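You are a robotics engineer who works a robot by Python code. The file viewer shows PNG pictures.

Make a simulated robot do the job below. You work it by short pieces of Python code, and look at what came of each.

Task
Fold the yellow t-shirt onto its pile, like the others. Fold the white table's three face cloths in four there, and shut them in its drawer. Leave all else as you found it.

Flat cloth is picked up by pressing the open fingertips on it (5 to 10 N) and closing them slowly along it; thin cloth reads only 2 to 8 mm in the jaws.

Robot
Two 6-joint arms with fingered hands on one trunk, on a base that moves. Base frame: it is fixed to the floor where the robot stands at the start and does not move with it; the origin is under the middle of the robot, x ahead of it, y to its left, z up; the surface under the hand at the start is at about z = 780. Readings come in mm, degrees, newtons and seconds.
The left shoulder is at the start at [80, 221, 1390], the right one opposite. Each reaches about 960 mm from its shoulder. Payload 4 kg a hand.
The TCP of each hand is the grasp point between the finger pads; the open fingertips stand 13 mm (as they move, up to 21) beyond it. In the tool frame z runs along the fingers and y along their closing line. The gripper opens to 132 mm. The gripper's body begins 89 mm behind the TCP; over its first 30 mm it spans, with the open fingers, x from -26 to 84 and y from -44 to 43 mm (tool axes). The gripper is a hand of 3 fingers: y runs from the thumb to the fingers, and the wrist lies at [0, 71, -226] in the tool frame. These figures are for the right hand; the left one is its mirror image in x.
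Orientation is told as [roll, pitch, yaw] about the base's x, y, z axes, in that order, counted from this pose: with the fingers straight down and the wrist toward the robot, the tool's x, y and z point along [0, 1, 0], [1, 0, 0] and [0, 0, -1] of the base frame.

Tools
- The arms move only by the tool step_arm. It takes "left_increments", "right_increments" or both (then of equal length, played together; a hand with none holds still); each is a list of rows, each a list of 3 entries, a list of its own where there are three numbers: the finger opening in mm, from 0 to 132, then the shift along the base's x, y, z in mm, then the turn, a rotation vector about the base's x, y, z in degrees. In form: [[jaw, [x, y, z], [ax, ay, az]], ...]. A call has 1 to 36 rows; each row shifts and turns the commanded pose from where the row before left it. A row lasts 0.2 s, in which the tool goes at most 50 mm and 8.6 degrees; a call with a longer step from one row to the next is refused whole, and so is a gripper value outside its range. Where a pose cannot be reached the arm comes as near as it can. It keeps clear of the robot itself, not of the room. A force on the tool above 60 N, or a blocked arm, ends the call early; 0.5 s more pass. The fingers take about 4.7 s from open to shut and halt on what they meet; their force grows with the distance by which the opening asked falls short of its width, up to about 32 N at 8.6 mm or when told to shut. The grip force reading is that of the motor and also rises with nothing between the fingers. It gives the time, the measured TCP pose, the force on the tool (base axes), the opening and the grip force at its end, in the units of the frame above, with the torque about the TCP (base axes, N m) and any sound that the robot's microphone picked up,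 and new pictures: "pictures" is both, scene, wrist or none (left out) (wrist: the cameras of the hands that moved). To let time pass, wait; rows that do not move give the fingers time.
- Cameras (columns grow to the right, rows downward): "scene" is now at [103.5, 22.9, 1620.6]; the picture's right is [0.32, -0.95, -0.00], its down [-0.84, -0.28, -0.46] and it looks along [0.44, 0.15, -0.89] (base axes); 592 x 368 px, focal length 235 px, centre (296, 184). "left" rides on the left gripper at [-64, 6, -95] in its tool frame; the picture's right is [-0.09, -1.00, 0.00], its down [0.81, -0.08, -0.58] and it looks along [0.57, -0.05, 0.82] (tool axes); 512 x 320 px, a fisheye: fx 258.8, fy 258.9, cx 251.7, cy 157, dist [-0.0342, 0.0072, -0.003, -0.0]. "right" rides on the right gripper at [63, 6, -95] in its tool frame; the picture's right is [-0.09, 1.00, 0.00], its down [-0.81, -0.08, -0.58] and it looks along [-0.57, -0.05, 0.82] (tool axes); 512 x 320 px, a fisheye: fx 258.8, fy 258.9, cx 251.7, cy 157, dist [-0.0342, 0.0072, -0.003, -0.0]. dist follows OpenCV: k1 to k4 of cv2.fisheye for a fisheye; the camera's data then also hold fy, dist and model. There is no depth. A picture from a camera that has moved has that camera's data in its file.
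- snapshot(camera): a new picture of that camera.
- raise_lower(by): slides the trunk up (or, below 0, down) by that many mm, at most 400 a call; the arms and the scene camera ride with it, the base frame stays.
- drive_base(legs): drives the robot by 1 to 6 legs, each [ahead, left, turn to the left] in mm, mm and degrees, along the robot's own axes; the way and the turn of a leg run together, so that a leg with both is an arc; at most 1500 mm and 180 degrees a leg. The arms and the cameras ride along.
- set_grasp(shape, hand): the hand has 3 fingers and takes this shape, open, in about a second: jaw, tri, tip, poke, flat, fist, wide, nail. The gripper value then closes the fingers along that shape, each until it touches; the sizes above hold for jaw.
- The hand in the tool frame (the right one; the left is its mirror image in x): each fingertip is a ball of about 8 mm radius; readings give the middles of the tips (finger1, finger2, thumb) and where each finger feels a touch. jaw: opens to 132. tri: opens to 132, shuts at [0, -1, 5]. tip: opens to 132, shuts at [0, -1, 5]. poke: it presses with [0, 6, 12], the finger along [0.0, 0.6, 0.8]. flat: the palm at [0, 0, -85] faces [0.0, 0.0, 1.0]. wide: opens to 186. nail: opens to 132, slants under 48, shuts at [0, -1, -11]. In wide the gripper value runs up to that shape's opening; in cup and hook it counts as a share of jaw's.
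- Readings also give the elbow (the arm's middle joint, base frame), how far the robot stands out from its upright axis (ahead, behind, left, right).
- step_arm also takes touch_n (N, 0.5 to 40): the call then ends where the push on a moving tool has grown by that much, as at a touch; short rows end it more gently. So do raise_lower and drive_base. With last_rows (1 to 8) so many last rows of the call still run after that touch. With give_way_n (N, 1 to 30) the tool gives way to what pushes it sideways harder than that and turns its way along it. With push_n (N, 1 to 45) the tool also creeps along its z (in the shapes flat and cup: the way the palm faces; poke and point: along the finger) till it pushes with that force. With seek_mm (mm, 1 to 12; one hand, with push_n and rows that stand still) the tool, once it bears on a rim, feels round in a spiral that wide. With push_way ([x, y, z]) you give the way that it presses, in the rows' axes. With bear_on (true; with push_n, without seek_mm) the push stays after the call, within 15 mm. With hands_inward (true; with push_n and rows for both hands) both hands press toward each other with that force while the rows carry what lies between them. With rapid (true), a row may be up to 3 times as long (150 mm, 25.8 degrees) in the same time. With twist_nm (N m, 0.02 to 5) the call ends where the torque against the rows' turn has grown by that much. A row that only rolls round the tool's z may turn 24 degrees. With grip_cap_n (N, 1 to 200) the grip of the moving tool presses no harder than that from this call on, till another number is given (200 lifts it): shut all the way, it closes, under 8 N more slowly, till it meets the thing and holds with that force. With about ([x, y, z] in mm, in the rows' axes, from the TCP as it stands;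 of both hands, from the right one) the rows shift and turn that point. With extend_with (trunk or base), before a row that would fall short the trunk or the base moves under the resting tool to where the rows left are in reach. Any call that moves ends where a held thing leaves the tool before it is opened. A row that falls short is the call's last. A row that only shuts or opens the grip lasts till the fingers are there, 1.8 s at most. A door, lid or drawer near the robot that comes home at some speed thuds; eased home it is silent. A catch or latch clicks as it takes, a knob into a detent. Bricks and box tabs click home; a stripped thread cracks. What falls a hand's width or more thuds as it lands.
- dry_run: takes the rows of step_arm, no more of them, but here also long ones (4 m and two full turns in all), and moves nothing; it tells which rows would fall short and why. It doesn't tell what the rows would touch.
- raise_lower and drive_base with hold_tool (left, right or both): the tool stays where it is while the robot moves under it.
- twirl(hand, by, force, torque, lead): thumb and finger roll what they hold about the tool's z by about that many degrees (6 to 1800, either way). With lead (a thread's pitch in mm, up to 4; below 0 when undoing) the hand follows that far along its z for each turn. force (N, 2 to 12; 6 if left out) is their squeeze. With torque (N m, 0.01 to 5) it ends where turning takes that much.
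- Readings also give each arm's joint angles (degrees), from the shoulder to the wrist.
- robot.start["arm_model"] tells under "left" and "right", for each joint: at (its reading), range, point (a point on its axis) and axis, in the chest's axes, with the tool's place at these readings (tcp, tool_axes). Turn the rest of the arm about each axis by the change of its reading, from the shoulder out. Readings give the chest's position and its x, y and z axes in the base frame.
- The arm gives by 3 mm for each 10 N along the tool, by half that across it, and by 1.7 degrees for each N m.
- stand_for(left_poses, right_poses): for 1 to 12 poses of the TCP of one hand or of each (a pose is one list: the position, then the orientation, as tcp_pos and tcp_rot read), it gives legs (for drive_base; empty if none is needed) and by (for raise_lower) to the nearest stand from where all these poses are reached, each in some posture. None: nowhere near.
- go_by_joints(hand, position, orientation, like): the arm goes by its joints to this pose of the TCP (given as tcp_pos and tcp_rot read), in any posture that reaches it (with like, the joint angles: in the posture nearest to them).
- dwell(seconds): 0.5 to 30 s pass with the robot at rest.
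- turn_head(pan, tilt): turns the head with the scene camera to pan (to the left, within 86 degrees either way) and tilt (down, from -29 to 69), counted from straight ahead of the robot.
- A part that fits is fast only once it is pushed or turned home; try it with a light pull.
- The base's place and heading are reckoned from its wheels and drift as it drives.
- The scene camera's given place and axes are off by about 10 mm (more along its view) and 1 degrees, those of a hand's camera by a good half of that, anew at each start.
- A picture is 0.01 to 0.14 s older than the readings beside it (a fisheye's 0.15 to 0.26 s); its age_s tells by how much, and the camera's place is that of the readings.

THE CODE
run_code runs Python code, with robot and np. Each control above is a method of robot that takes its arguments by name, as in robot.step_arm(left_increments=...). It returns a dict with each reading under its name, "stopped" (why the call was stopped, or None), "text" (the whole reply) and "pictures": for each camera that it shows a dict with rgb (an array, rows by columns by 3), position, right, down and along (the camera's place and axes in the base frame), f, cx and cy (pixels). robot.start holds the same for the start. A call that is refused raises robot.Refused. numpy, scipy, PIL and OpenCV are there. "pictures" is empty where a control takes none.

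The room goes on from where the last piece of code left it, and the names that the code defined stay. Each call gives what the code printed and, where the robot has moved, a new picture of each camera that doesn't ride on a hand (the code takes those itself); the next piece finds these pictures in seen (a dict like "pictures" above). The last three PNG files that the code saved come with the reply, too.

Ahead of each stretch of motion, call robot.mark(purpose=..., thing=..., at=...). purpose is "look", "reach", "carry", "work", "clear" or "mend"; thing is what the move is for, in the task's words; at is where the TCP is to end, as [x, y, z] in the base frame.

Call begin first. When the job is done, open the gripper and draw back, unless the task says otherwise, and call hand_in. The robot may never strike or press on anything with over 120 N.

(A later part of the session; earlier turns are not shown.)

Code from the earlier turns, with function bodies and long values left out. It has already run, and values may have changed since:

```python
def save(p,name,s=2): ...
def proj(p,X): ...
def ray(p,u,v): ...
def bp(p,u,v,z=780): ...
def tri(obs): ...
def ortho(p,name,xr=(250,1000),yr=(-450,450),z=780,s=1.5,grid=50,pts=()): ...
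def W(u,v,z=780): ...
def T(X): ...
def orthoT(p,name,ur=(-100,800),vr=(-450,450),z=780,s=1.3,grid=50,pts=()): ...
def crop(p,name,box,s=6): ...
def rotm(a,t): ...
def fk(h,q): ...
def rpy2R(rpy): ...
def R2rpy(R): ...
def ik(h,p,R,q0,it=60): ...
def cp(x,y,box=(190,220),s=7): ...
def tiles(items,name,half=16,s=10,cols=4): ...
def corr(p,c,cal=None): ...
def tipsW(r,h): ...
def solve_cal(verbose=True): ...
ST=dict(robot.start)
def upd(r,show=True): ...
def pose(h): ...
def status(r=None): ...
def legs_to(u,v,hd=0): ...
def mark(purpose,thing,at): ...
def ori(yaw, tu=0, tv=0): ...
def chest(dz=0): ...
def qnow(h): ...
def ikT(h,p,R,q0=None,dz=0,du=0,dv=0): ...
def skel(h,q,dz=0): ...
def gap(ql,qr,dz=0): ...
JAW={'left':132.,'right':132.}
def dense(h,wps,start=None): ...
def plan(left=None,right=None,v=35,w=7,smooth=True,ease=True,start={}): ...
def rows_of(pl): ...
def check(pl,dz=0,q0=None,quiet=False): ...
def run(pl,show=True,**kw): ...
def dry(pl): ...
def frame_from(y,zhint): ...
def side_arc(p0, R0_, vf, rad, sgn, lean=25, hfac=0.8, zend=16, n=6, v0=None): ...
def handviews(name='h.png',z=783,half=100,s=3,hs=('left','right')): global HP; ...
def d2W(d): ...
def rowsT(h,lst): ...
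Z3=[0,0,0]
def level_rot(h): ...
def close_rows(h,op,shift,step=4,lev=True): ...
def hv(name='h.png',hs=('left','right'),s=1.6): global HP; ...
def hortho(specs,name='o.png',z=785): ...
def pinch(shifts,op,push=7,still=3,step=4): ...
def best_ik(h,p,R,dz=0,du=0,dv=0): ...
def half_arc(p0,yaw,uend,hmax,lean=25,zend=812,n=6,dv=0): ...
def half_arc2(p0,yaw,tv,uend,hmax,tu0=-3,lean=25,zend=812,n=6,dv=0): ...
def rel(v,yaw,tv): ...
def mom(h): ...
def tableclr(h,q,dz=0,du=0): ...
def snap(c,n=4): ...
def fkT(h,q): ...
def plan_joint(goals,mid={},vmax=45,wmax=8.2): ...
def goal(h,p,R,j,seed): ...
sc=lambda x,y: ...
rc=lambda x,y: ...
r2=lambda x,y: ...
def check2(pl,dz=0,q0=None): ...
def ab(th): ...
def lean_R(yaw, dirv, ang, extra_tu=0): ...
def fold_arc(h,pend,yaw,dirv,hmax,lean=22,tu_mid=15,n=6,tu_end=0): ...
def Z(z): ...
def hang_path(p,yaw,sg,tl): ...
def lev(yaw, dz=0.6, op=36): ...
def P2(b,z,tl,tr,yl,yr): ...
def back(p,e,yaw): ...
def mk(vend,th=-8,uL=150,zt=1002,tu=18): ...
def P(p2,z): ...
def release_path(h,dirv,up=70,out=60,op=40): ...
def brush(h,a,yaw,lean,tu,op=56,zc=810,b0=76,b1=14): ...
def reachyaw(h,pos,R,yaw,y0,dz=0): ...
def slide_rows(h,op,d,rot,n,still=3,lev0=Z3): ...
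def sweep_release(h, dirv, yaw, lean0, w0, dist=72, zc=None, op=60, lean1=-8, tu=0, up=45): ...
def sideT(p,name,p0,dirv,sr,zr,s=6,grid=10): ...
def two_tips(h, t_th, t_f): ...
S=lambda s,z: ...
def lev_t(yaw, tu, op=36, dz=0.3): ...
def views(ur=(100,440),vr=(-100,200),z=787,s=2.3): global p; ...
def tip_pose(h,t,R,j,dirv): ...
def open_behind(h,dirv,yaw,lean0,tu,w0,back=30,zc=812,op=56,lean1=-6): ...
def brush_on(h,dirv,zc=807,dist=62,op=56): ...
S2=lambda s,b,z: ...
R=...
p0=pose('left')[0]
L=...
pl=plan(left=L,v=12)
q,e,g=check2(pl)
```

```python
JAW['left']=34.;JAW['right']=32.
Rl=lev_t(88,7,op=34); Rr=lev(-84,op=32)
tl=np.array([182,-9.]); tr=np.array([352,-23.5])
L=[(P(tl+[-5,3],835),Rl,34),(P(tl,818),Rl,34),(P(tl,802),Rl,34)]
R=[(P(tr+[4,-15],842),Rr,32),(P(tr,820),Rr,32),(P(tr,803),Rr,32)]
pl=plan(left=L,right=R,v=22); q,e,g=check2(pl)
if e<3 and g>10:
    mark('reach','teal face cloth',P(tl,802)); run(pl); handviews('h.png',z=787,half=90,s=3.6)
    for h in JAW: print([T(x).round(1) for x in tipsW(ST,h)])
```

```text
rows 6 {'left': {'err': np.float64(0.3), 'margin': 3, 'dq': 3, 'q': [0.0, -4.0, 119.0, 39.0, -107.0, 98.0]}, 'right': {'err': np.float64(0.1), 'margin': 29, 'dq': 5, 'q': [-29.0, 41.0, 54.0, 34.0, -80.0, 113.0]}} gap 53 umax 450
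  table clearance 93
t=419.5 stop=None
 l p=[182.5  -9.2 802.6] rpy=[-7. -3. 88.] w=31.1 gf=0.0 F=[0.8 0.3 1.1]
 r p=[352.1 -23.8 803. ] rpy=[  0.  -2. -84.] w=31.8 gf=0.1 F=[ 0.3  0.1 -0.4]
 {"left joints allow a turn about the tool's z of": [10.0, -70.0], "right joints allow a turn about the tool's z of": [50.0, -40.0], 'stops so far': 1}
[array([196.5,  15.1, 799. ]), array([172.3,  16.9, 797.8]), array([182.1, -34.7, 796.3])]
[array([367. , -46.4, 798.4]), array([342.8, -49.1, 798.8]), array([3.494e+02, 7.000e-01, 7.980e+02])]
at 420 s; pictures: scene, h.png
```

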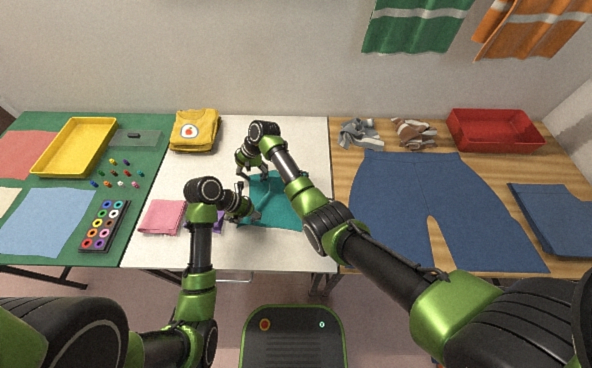

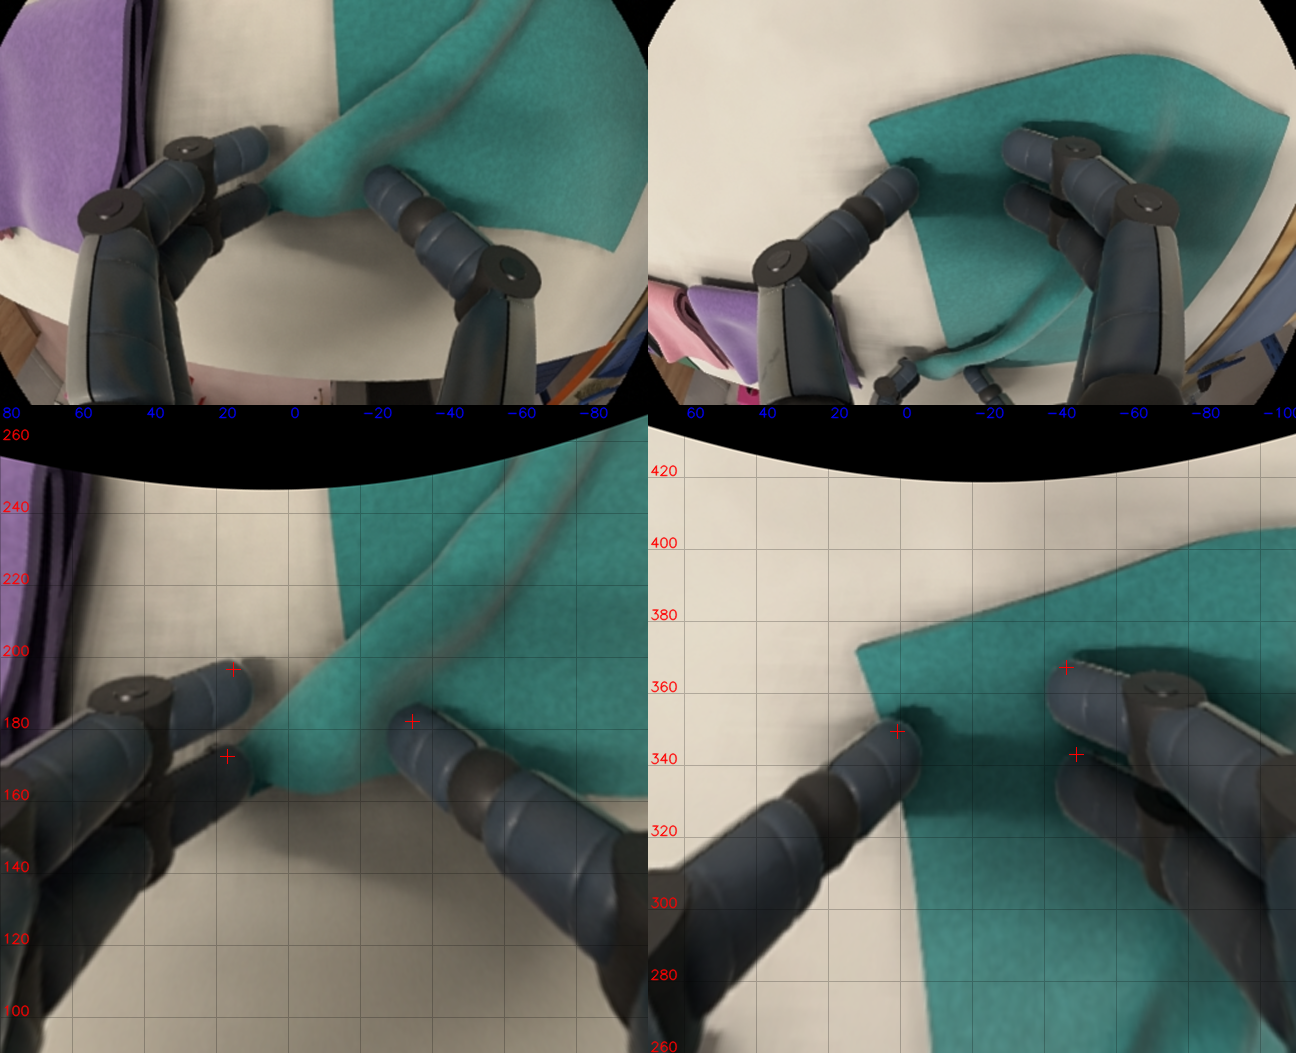

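```python
r=pinch({'left':(0,-6),'right':(1.5,-13)},32,push=6.5,still=4)
views(ur=(100,460),vr=(-260,80),z=785,s=2.1)
```

```text
t=422.7 stop=None
 l p=[183.2 -14.4 796. ] rpy=[-7. -3. 88.] w=15.0 gf=32.7 F=[1.3 2.3 7.3]
 r p=[354.  -36.  793.2] rpy=[  0.  -2. -84.] w=12.9 gf=31.8 F=[-0.9  2.3  6.8]
 {'left_mean force': [1.71, 1.87, 6.99], 'right_mean force': [0.06, 2.37, 6.56], "left joints allow a turn about the tool's z of": [10.0, -70.0], "right joints allow a turn about the tool's z of": [50.0, -40.0], 'stops so far': 1}
left [[-12.0, 8.7, 2.8], [12.1, 11.3, 2.6], [-0.2, -8.2, -0.1]]
right [[11.6, 8.1, 2.4], [-12.2, 7.9, 2.3], [0.3, -6.1, -0.5]]
at 423 s; pictures: scene, o2.png, h.png, o.png
```

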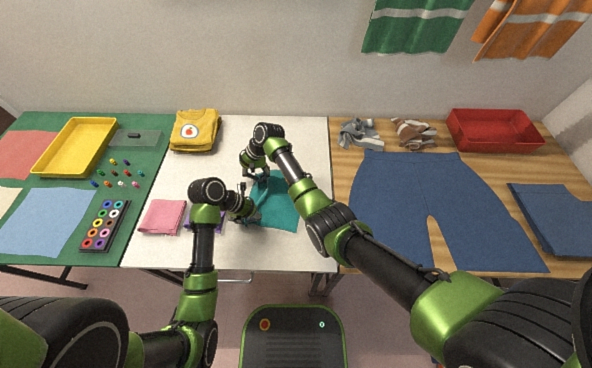

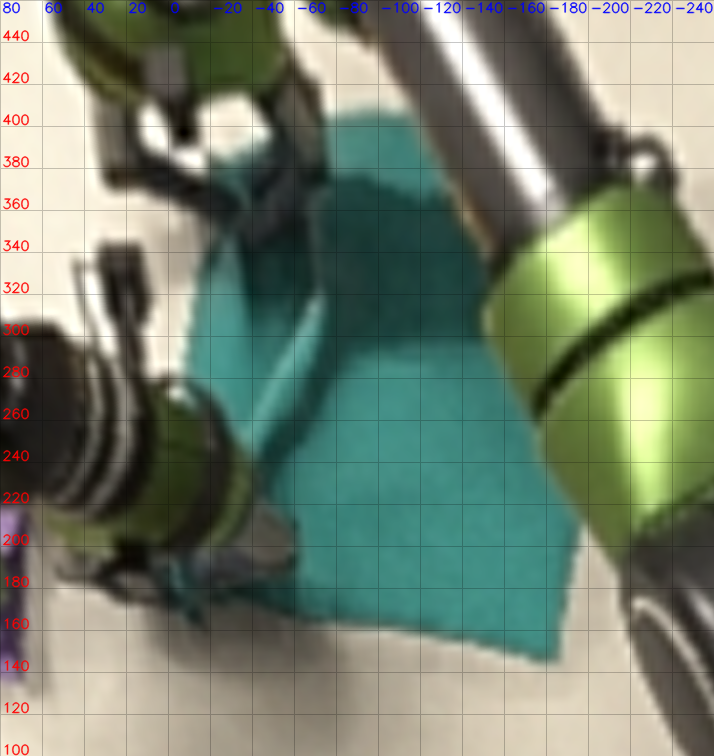

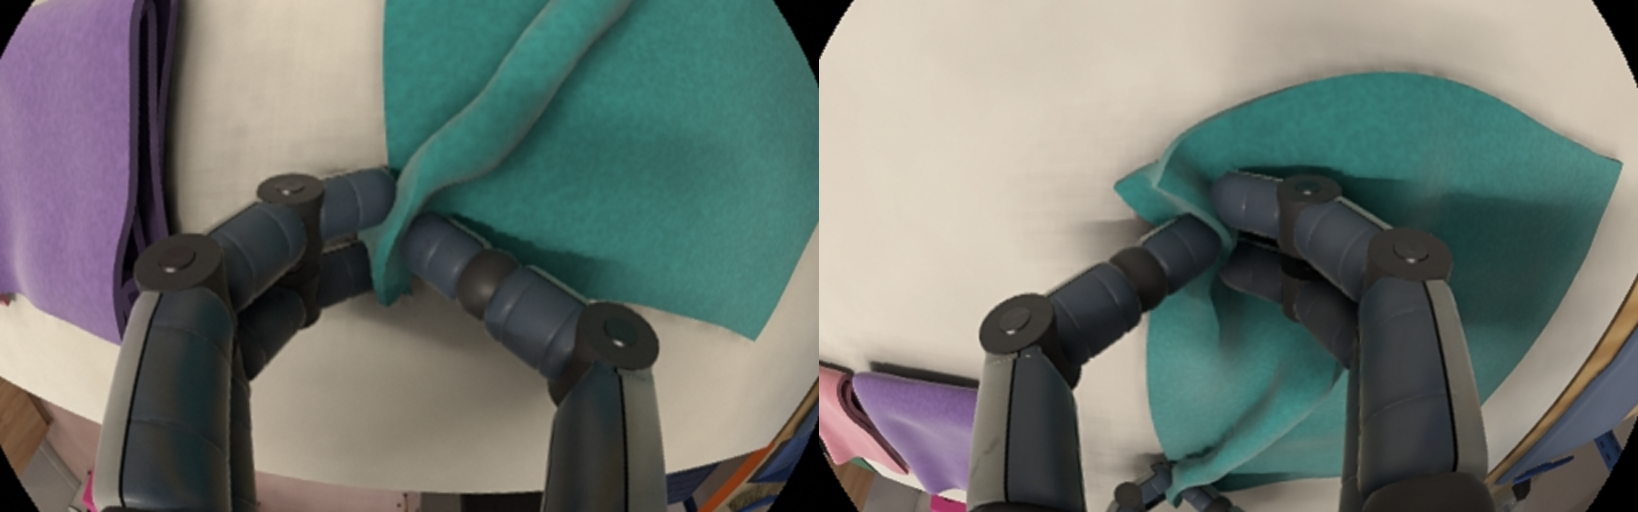

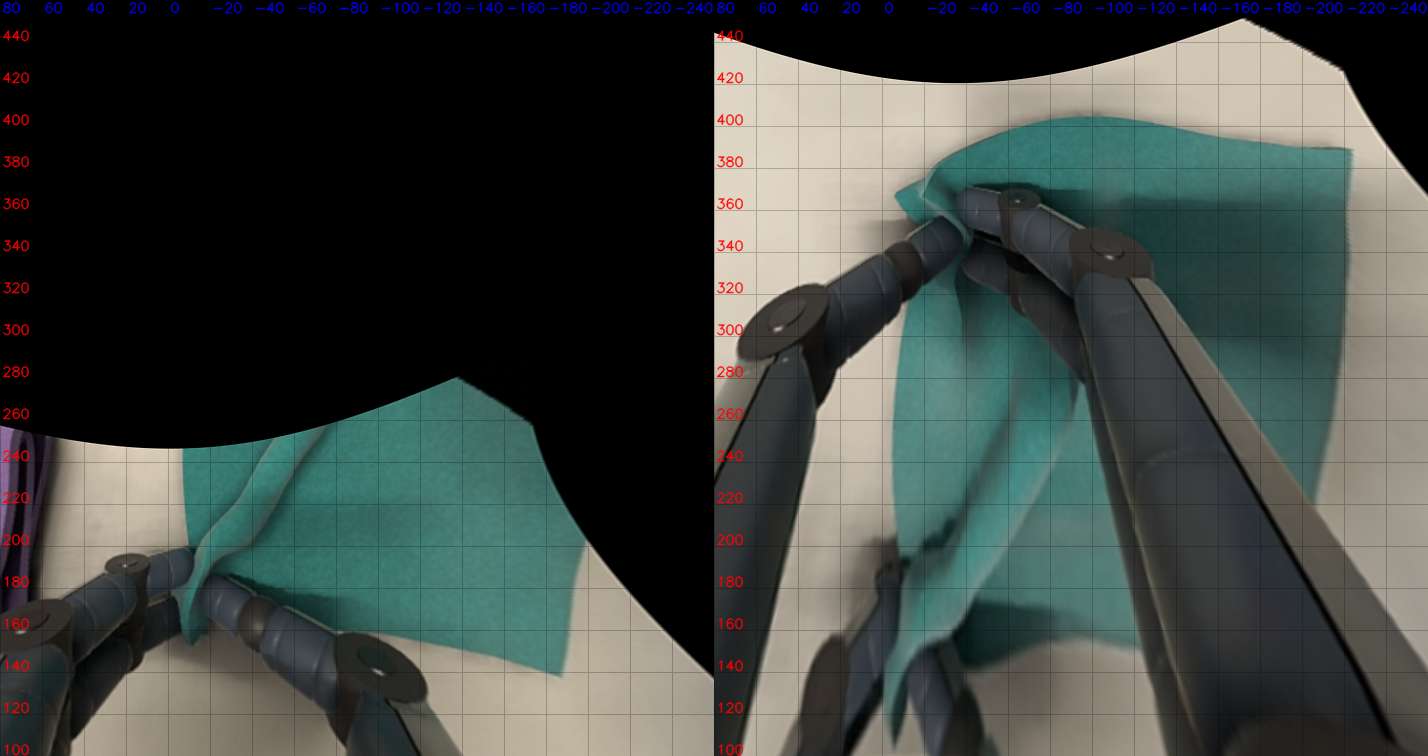

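```python
th=-8.2;A_,B_=ab(th)
pl0=pose('left')[0];pr0=pose('right')[0]
L=[(pl0+[0,0,14],None,None),(pl0+[-3,-4,42],ori(85,10),None)]
R=[(pr0+[1,0,14],None,None),(pr0+[14,-4,46],ori(-93,0),None)]
pl=plan(left=L,right=R,v=12); q,e,g=check2(pl)
if e<3 and g>10:
    mark('work','teal face cloth',L[-1][0]); run(pl); views(ur=(100,460),vr=(-260,80),z=785,s=2.1)
```

```text
rows 7 {'left': {'err': np.float64(0.1), 'margin': 5, 'dq': 1, 'q': [1.0, -3.0, 124.0, 43.0, -110.0, 99.0]}, 'right': {'err': np.float64(0.2), 'margin': 34, 'dq': 3, 'q': [-27.0, 40.0, 62.0, 34.0, -80.0, 122.0]}} gap 55 umax 455
  table clearance 88
t=424.6 stop=None
 l p=[181.2 -18.5 835.5] rpy=[-10.  -1.  85.] w=14.3 gf=32.4 F=[ 4.1  0.5 -0.2]
 r p=[367.2 -41.3 835.3] rpy=[ -0.  -0. -93.] w=10.8 gf=32.4 F=[-3.   0.9 -0.8]
 {"left joints allow a turn about the tool's z of": [0.0, -80.0], "right joints allow a turn about the tool's z of": [40.0, -60.0], 'stops so far': 1}
at 425 s; pictures: scene, o2.png, h.png, o.png
```

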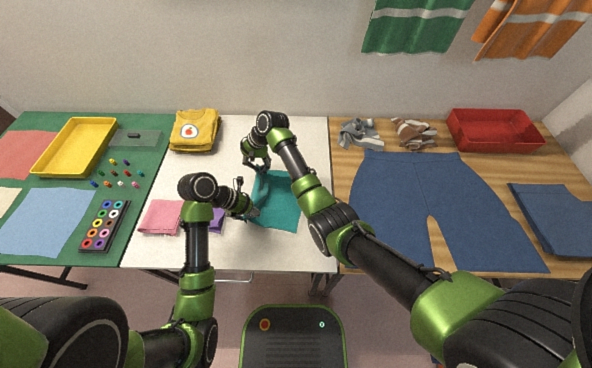

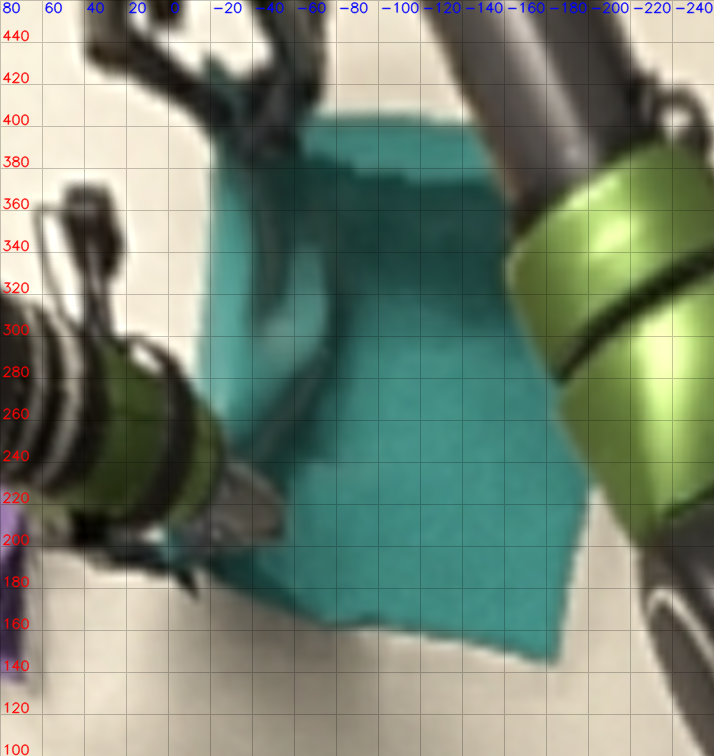

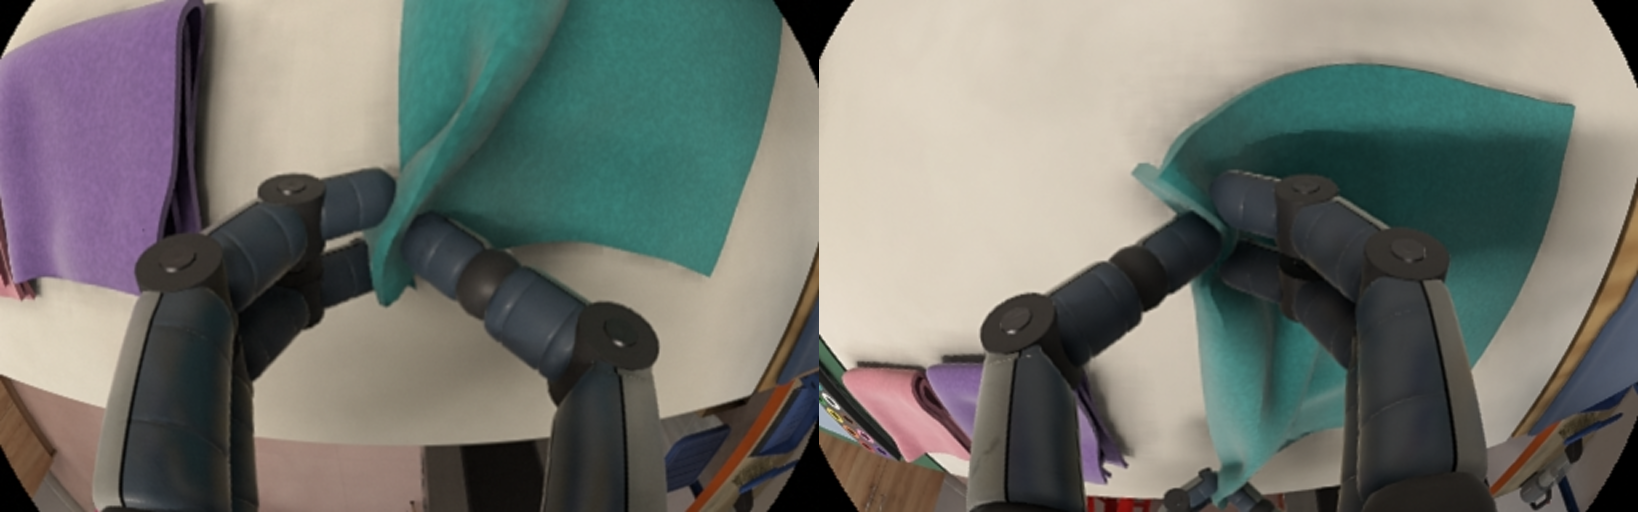

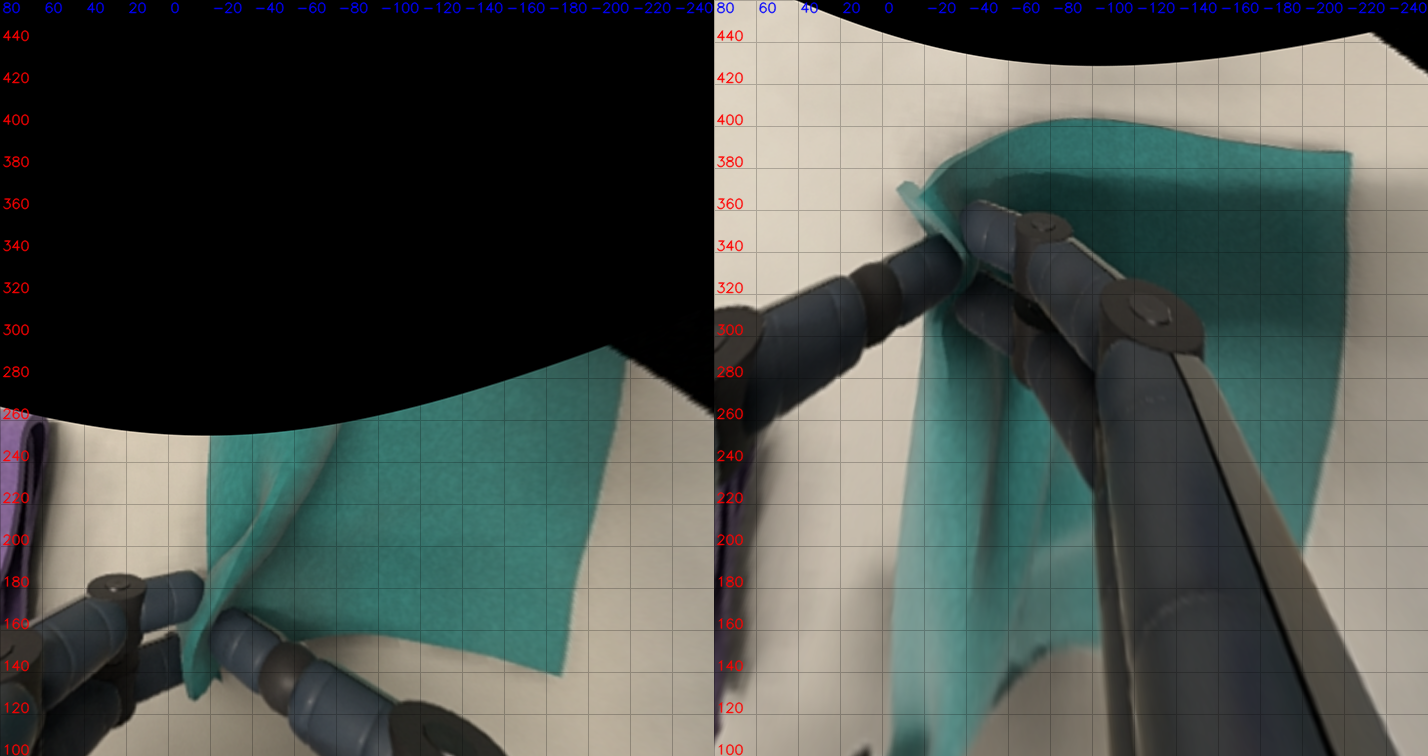

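```python
JAW['left']=12.; pl0=pose('left')[0];pr0=pose('right')[0]
L=[(pl0+[0,2,0],None,28),(pl0+[-6,14,2],None,40),(pl0+[-18,20,18],ori(88,11),40),(pl0+[-18,20,28],ori(88,11),36),(pl0+[-14,20,28],ori(88,11),32)]
R=[(pr0+[0,0,0],None,None),(pr0+[8,3,15],None,None),(P([388,-22],885),ori(-94,3),None),(P([400,0],850),ori(-95,2),None),(P([402,8],803),ori(-95,0),None)]
pl=plan(left=L,right=R,v=18); q,e,g=check2(pl)
if e<3 and g>10:
    mark('mend','teal face cloth',R[-1][0]); run(pl); views(ur=(100,480),vr=(-240,100),z=785,s=2.0)
```

```text
rows 14 {'left': {'err': np.float64(0.1), 'margin': 2, 'dq': 2, 'q': [5.0, -4.0, 130.0, 45.0, -113.0, 101.0]}, 'right': {'err': np.float64(0.2), 'margin': 26, 'dq': 7, 'q': [-30.0, 55.0, 28.0, 36.0, -62.0, 114.0]}} gap 77 umax 488
  table clearance 94
t=428.6 stop=None
 l p=[166.5   1.7 863.1] rpy=[-11.  -0.  88.] w=31.8 gf=0.2 F=[0.4 0.3 0.2]
 r p=[403.1   8.5 804. ] rpy=[  0.   0. -95.] w=10.5 gf=32.1 F=[-0.2  1.2  2.6]
 {"left joints allow a turn about the tool's z of": [0.0, -70.0], "right joints allow a turn about the tool's z of": [40.0, -10.0], 'stops so far': 1}
at 429 s; pictures: scene, o2.png, h.png, o.png
```

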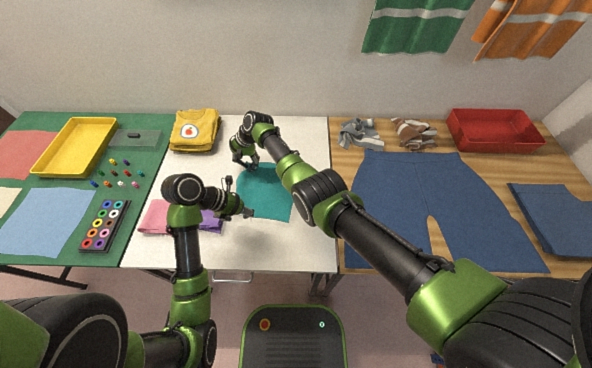

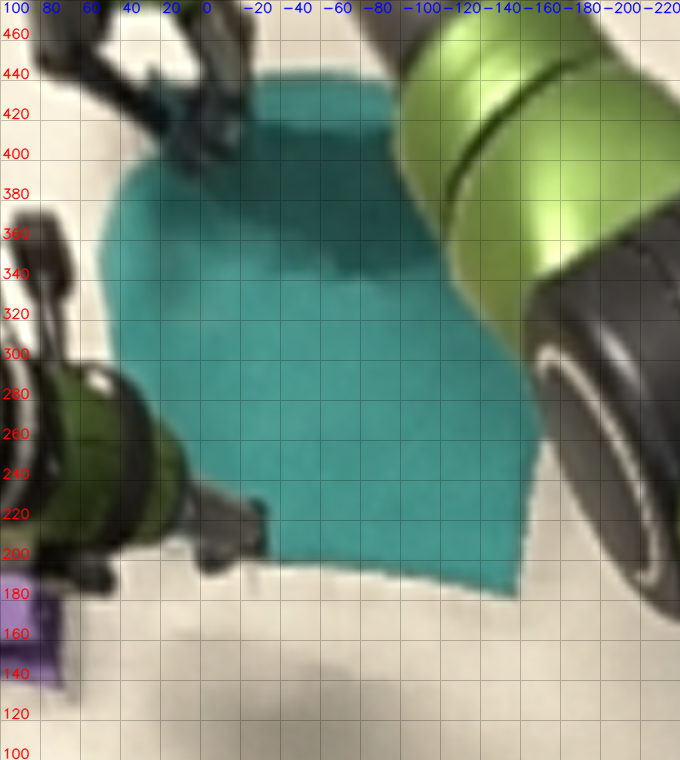

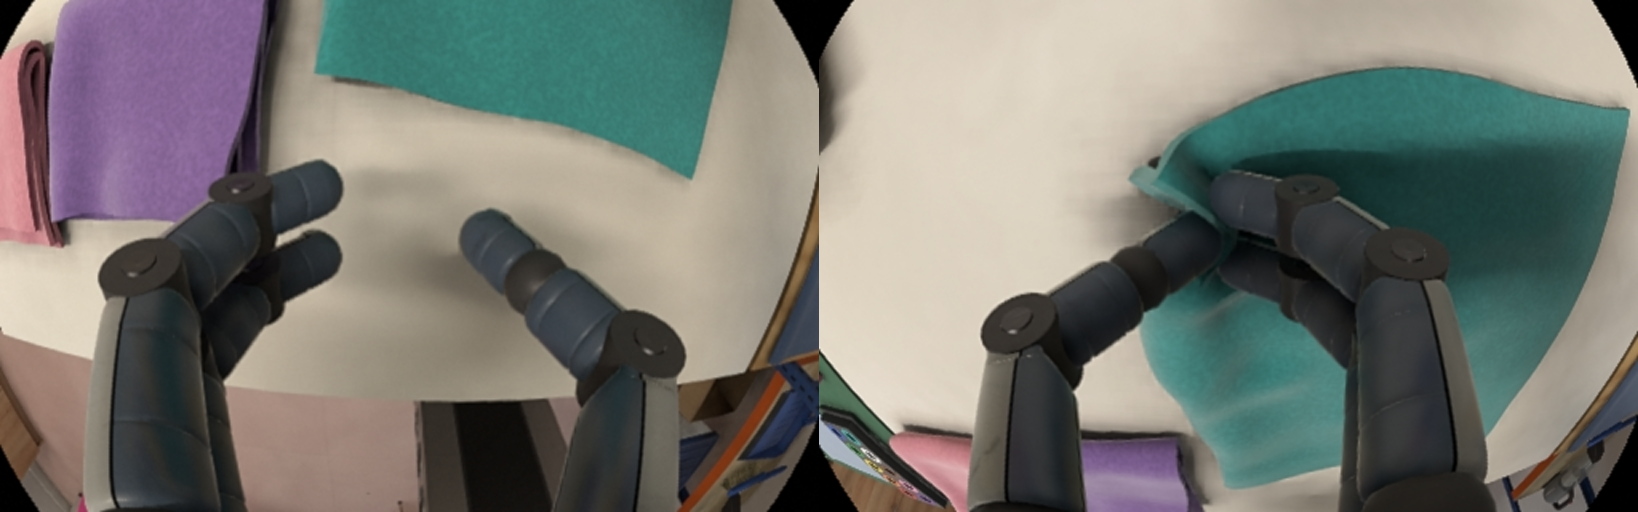

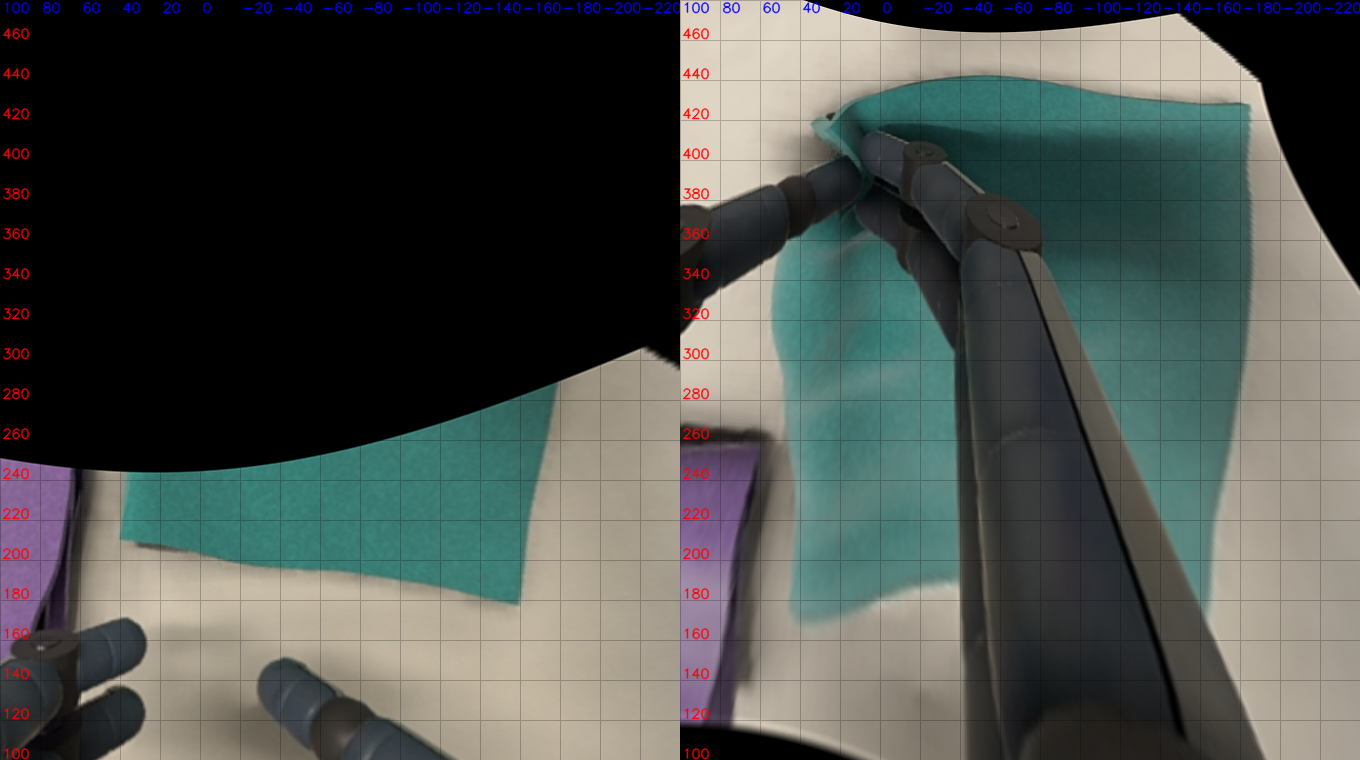

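```python
HP={h:snap(h,8) for h in JAW}; p=snap('scene',8)
crop(HP['left'],'a.png',(150,0,310,100),7); crop(HP['right'],'b.png',(180,170,340,320),6); crop(p,'c.png',(205,170,275,230),14)
print(T(HP['left']['position']),T(HP['right']['position']))
```

```text
[209.16433733   3.92951241 966.50501564] [467.48985936  -5.137031   906.53318123]
at 429 s; pictures: a.png, b.png, c.png
```

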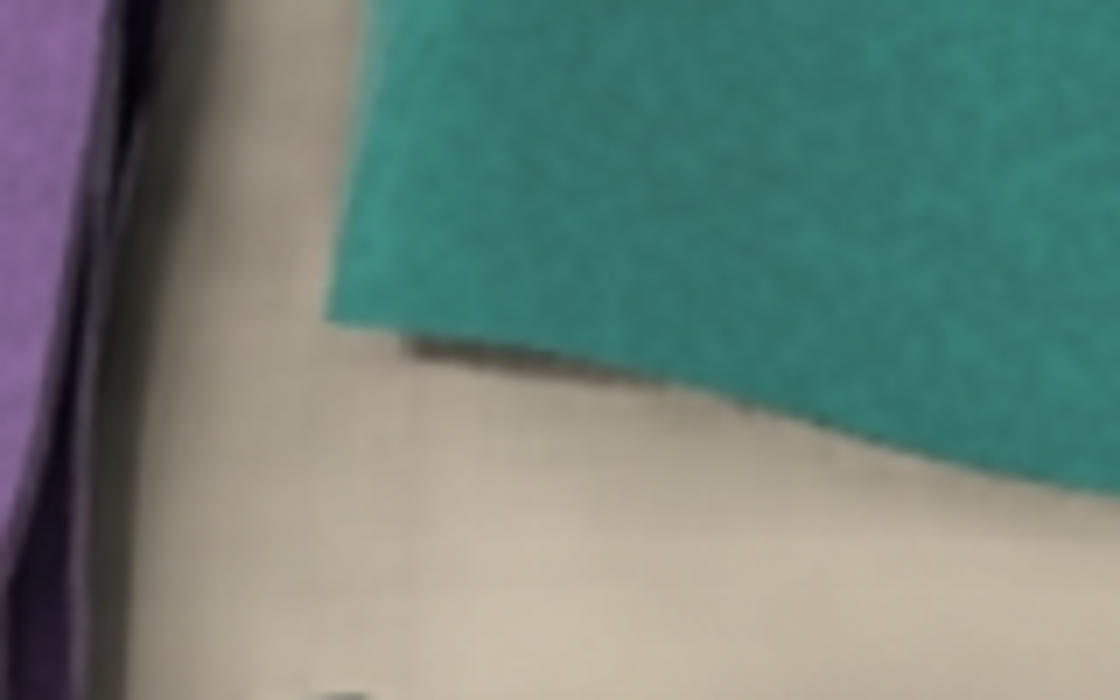

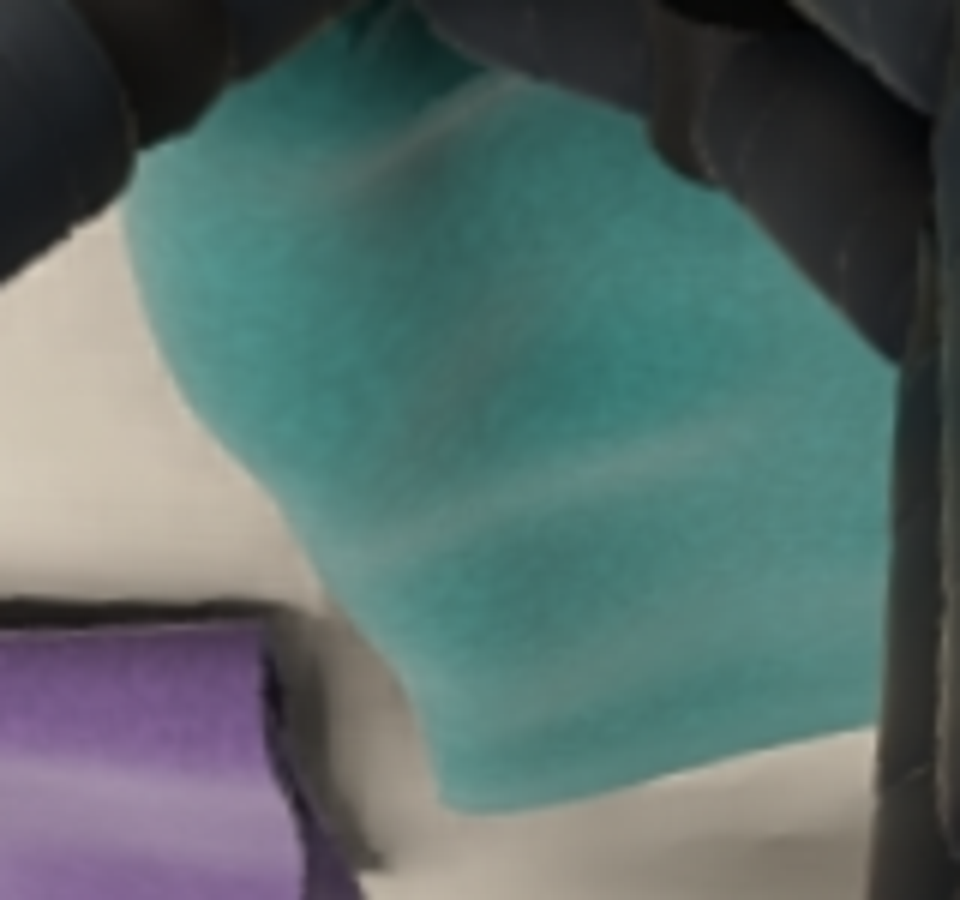

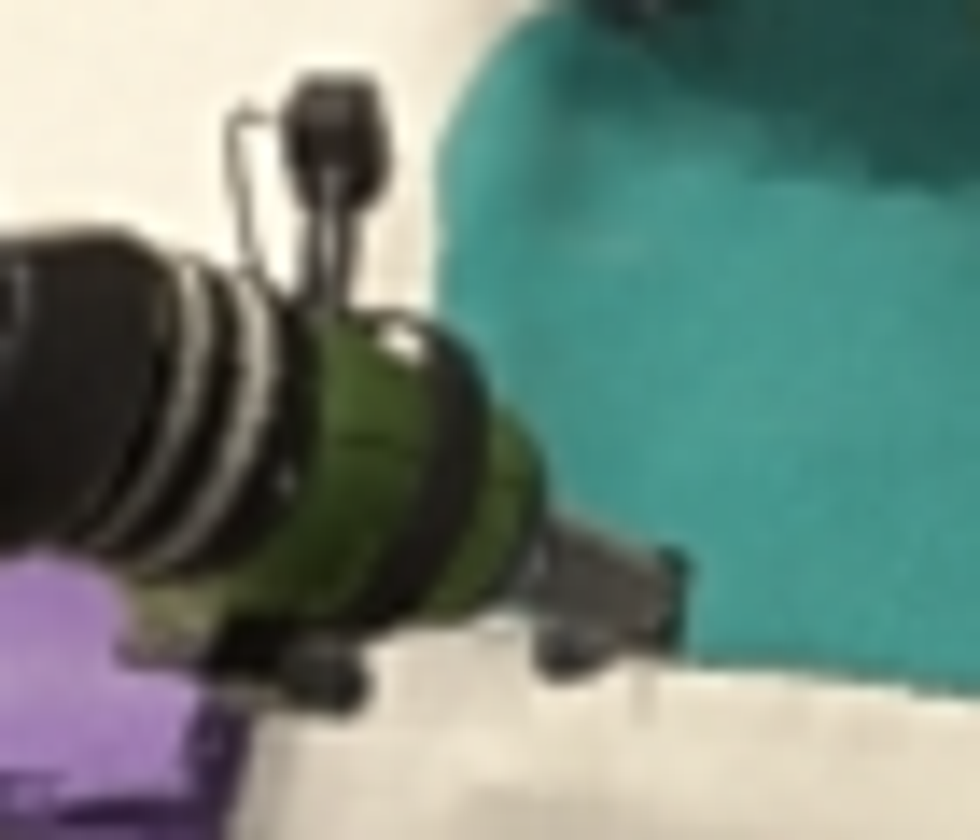

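```python
JAW['left']=32.
Rl=lev_t(88,5,op=20,dz=-2); tl=np.array([228,28.5])
L=[(P(tl+[-18,-10],848),Rl,24),(P(tl+[-2,-1],825),Rl,20),(P(tl,806),Rl,20)]
pl=plan(left=L,v=20); q,e,g=check2(pl); print(reachyaw('left',(228,28,796),Rl,88,88))
if e<3 and g>10:
    mark('reach','teal face cloth',P(tl,798)); run(pl); handviews('h.png',z=792,half=90,s=3.6,hs=('left',)); print([T(x).round(1) for x in tipsW(ST,'left')])
    crop(snap('right'),'b.png',(160,170,340,320),5)
```

```text
rows 7 {'left': {'err': np.float64(3.5), 'margin': 0, 'dq': 5, 'q': [7.0, 5.0, 109.0, 43.0, -111.0, 95.0]}} gap 53 umax 306
  table clearance 96
(array([   6.92476867,    4.55515676,  108.11529623,   42.62674134,
       -109.91956903,   94.14516757]), np.float64(0.0032091057926549723), np.float64(5.080430971019069))
at 429 s; pictures: none, as the robot has not moved
```

```python
L=[(P(tl+[-20,-10],846),ori(89,9),24),(P(tl+[-3,-1],824),lev_t(88,7,op=20,dz=-2),20),(P(tl,806),Rl,20)]
pl=plan(left=L,v=20); q,e,g=check2(pl)
if e<3 and g>10:
    mark('reach','teal face cloth',P(tl,798)); run(pl); handviews('h.png',z=792,half=90,s=3.6,hs=('left',)); print([T(x).round(1) for x in tipsW(ST,'left')])
    crop(snap('right'),'b.png',(160,170,340,320),5)
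```

```text
rows 7 {'left': {'err': np.float64(0.3), 'margin': 2, 'dq': 4, 'q': [7.0, 5.0, 109.0, 43.0, -111.0, 95.0]}} gap 53 umax 306
  table clearance 96
t=430.5 stop=None
 l p=[228.1  28.3 806.3] rpy=[-5. -1. 88.] w=20.6 gf=0.0 F=[0.7 0.5 0.5]
 r p=[403.    8.7 802.7] rpy=[  0.   0. -95.] w=10.5 gf=32.0 F=[ 0.2  0.4 -0.1]
 {"left joints allow a turn about the tool's z of": [0.0, -80.0], 'stops so far': 1}
[array([241.8,  44.9, 802.5]), array([217. ,  46.7, 799.9]), array([228.4,  10.2, 801.7])]
at 431 s; pictures: scene, h.png, b.png
```

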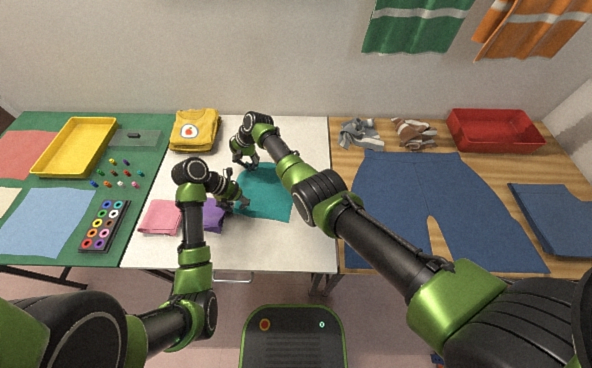

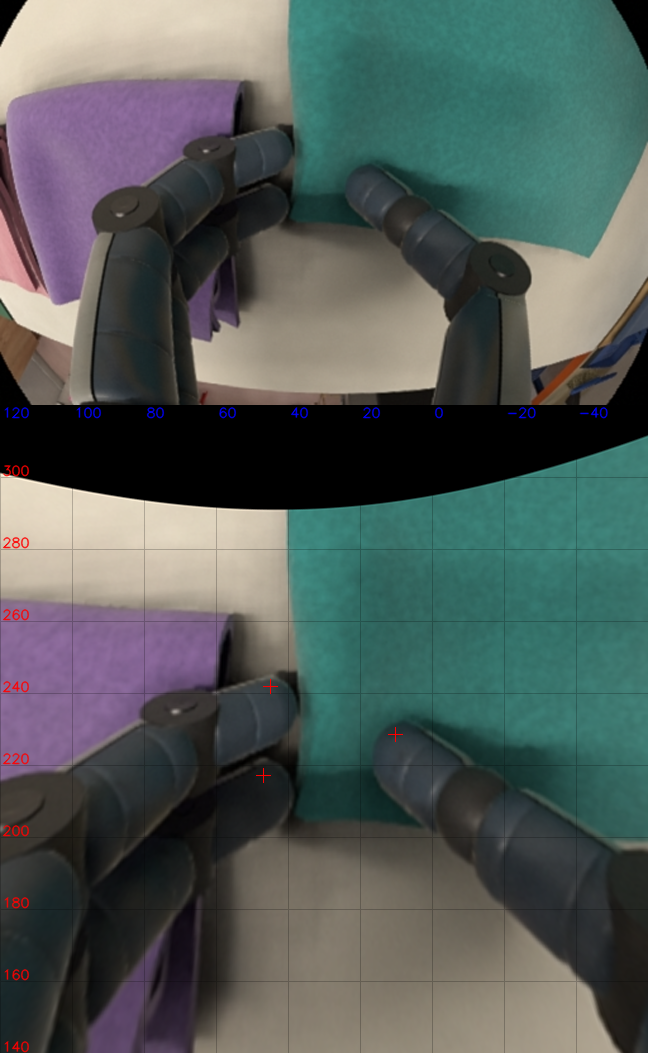

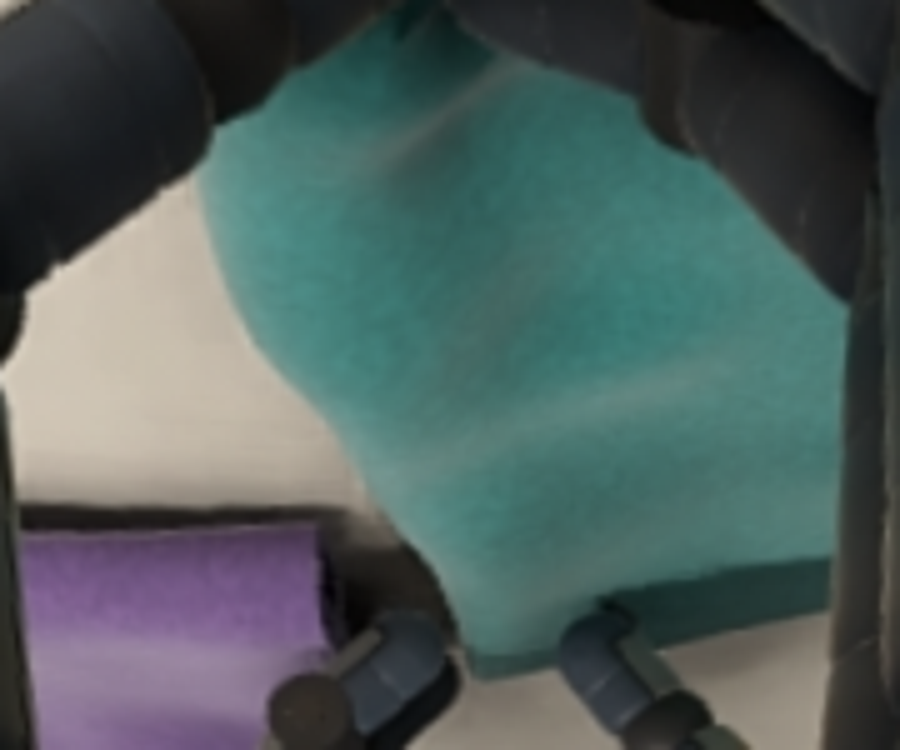

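```python
rows=rowsT('left',[(20,[0,0,-3.5],Z3),(20,[0,0,-2.5],Z3),(20,Z3,Z3)])+close_rows('left',20,(0,-5),4,lev=False)
r=upd(robot.step_arm(left_increments=rows,push_n=4)); JAW['left']=0.; print(ST['left_fingertips'])
views(ur=(100,480),vr=(-240,100),z=785,s=2.0)
```

```text
t=434.5 stop=None
 l p=[228.3  23.  794.9] rpy=[-5. -1. 88.] w=14.3 gf=32.2 F=[0.8 1.5 4.3]
 r p=[402.9   8.7 802.9] rpy=[  0.   0. -95.] w=10.5 gf=32.3 F=[ 0.4  0.1 -0.1]
 {'left_mean force': [1.25, 1.14, 3.96], 'right_mean force': [0.37, 0.15, -0.11], "left joints allow a turn about the tool's z of": [10.0, -80.0], 'stops so far': 1}
[[-11.8, 8.0, 2.4], [11.8, 6.9, 2.3], [0.2, -6.1, -1.0]]
at 435 s; pictures: scene, o2.png, h.png, o.png
```

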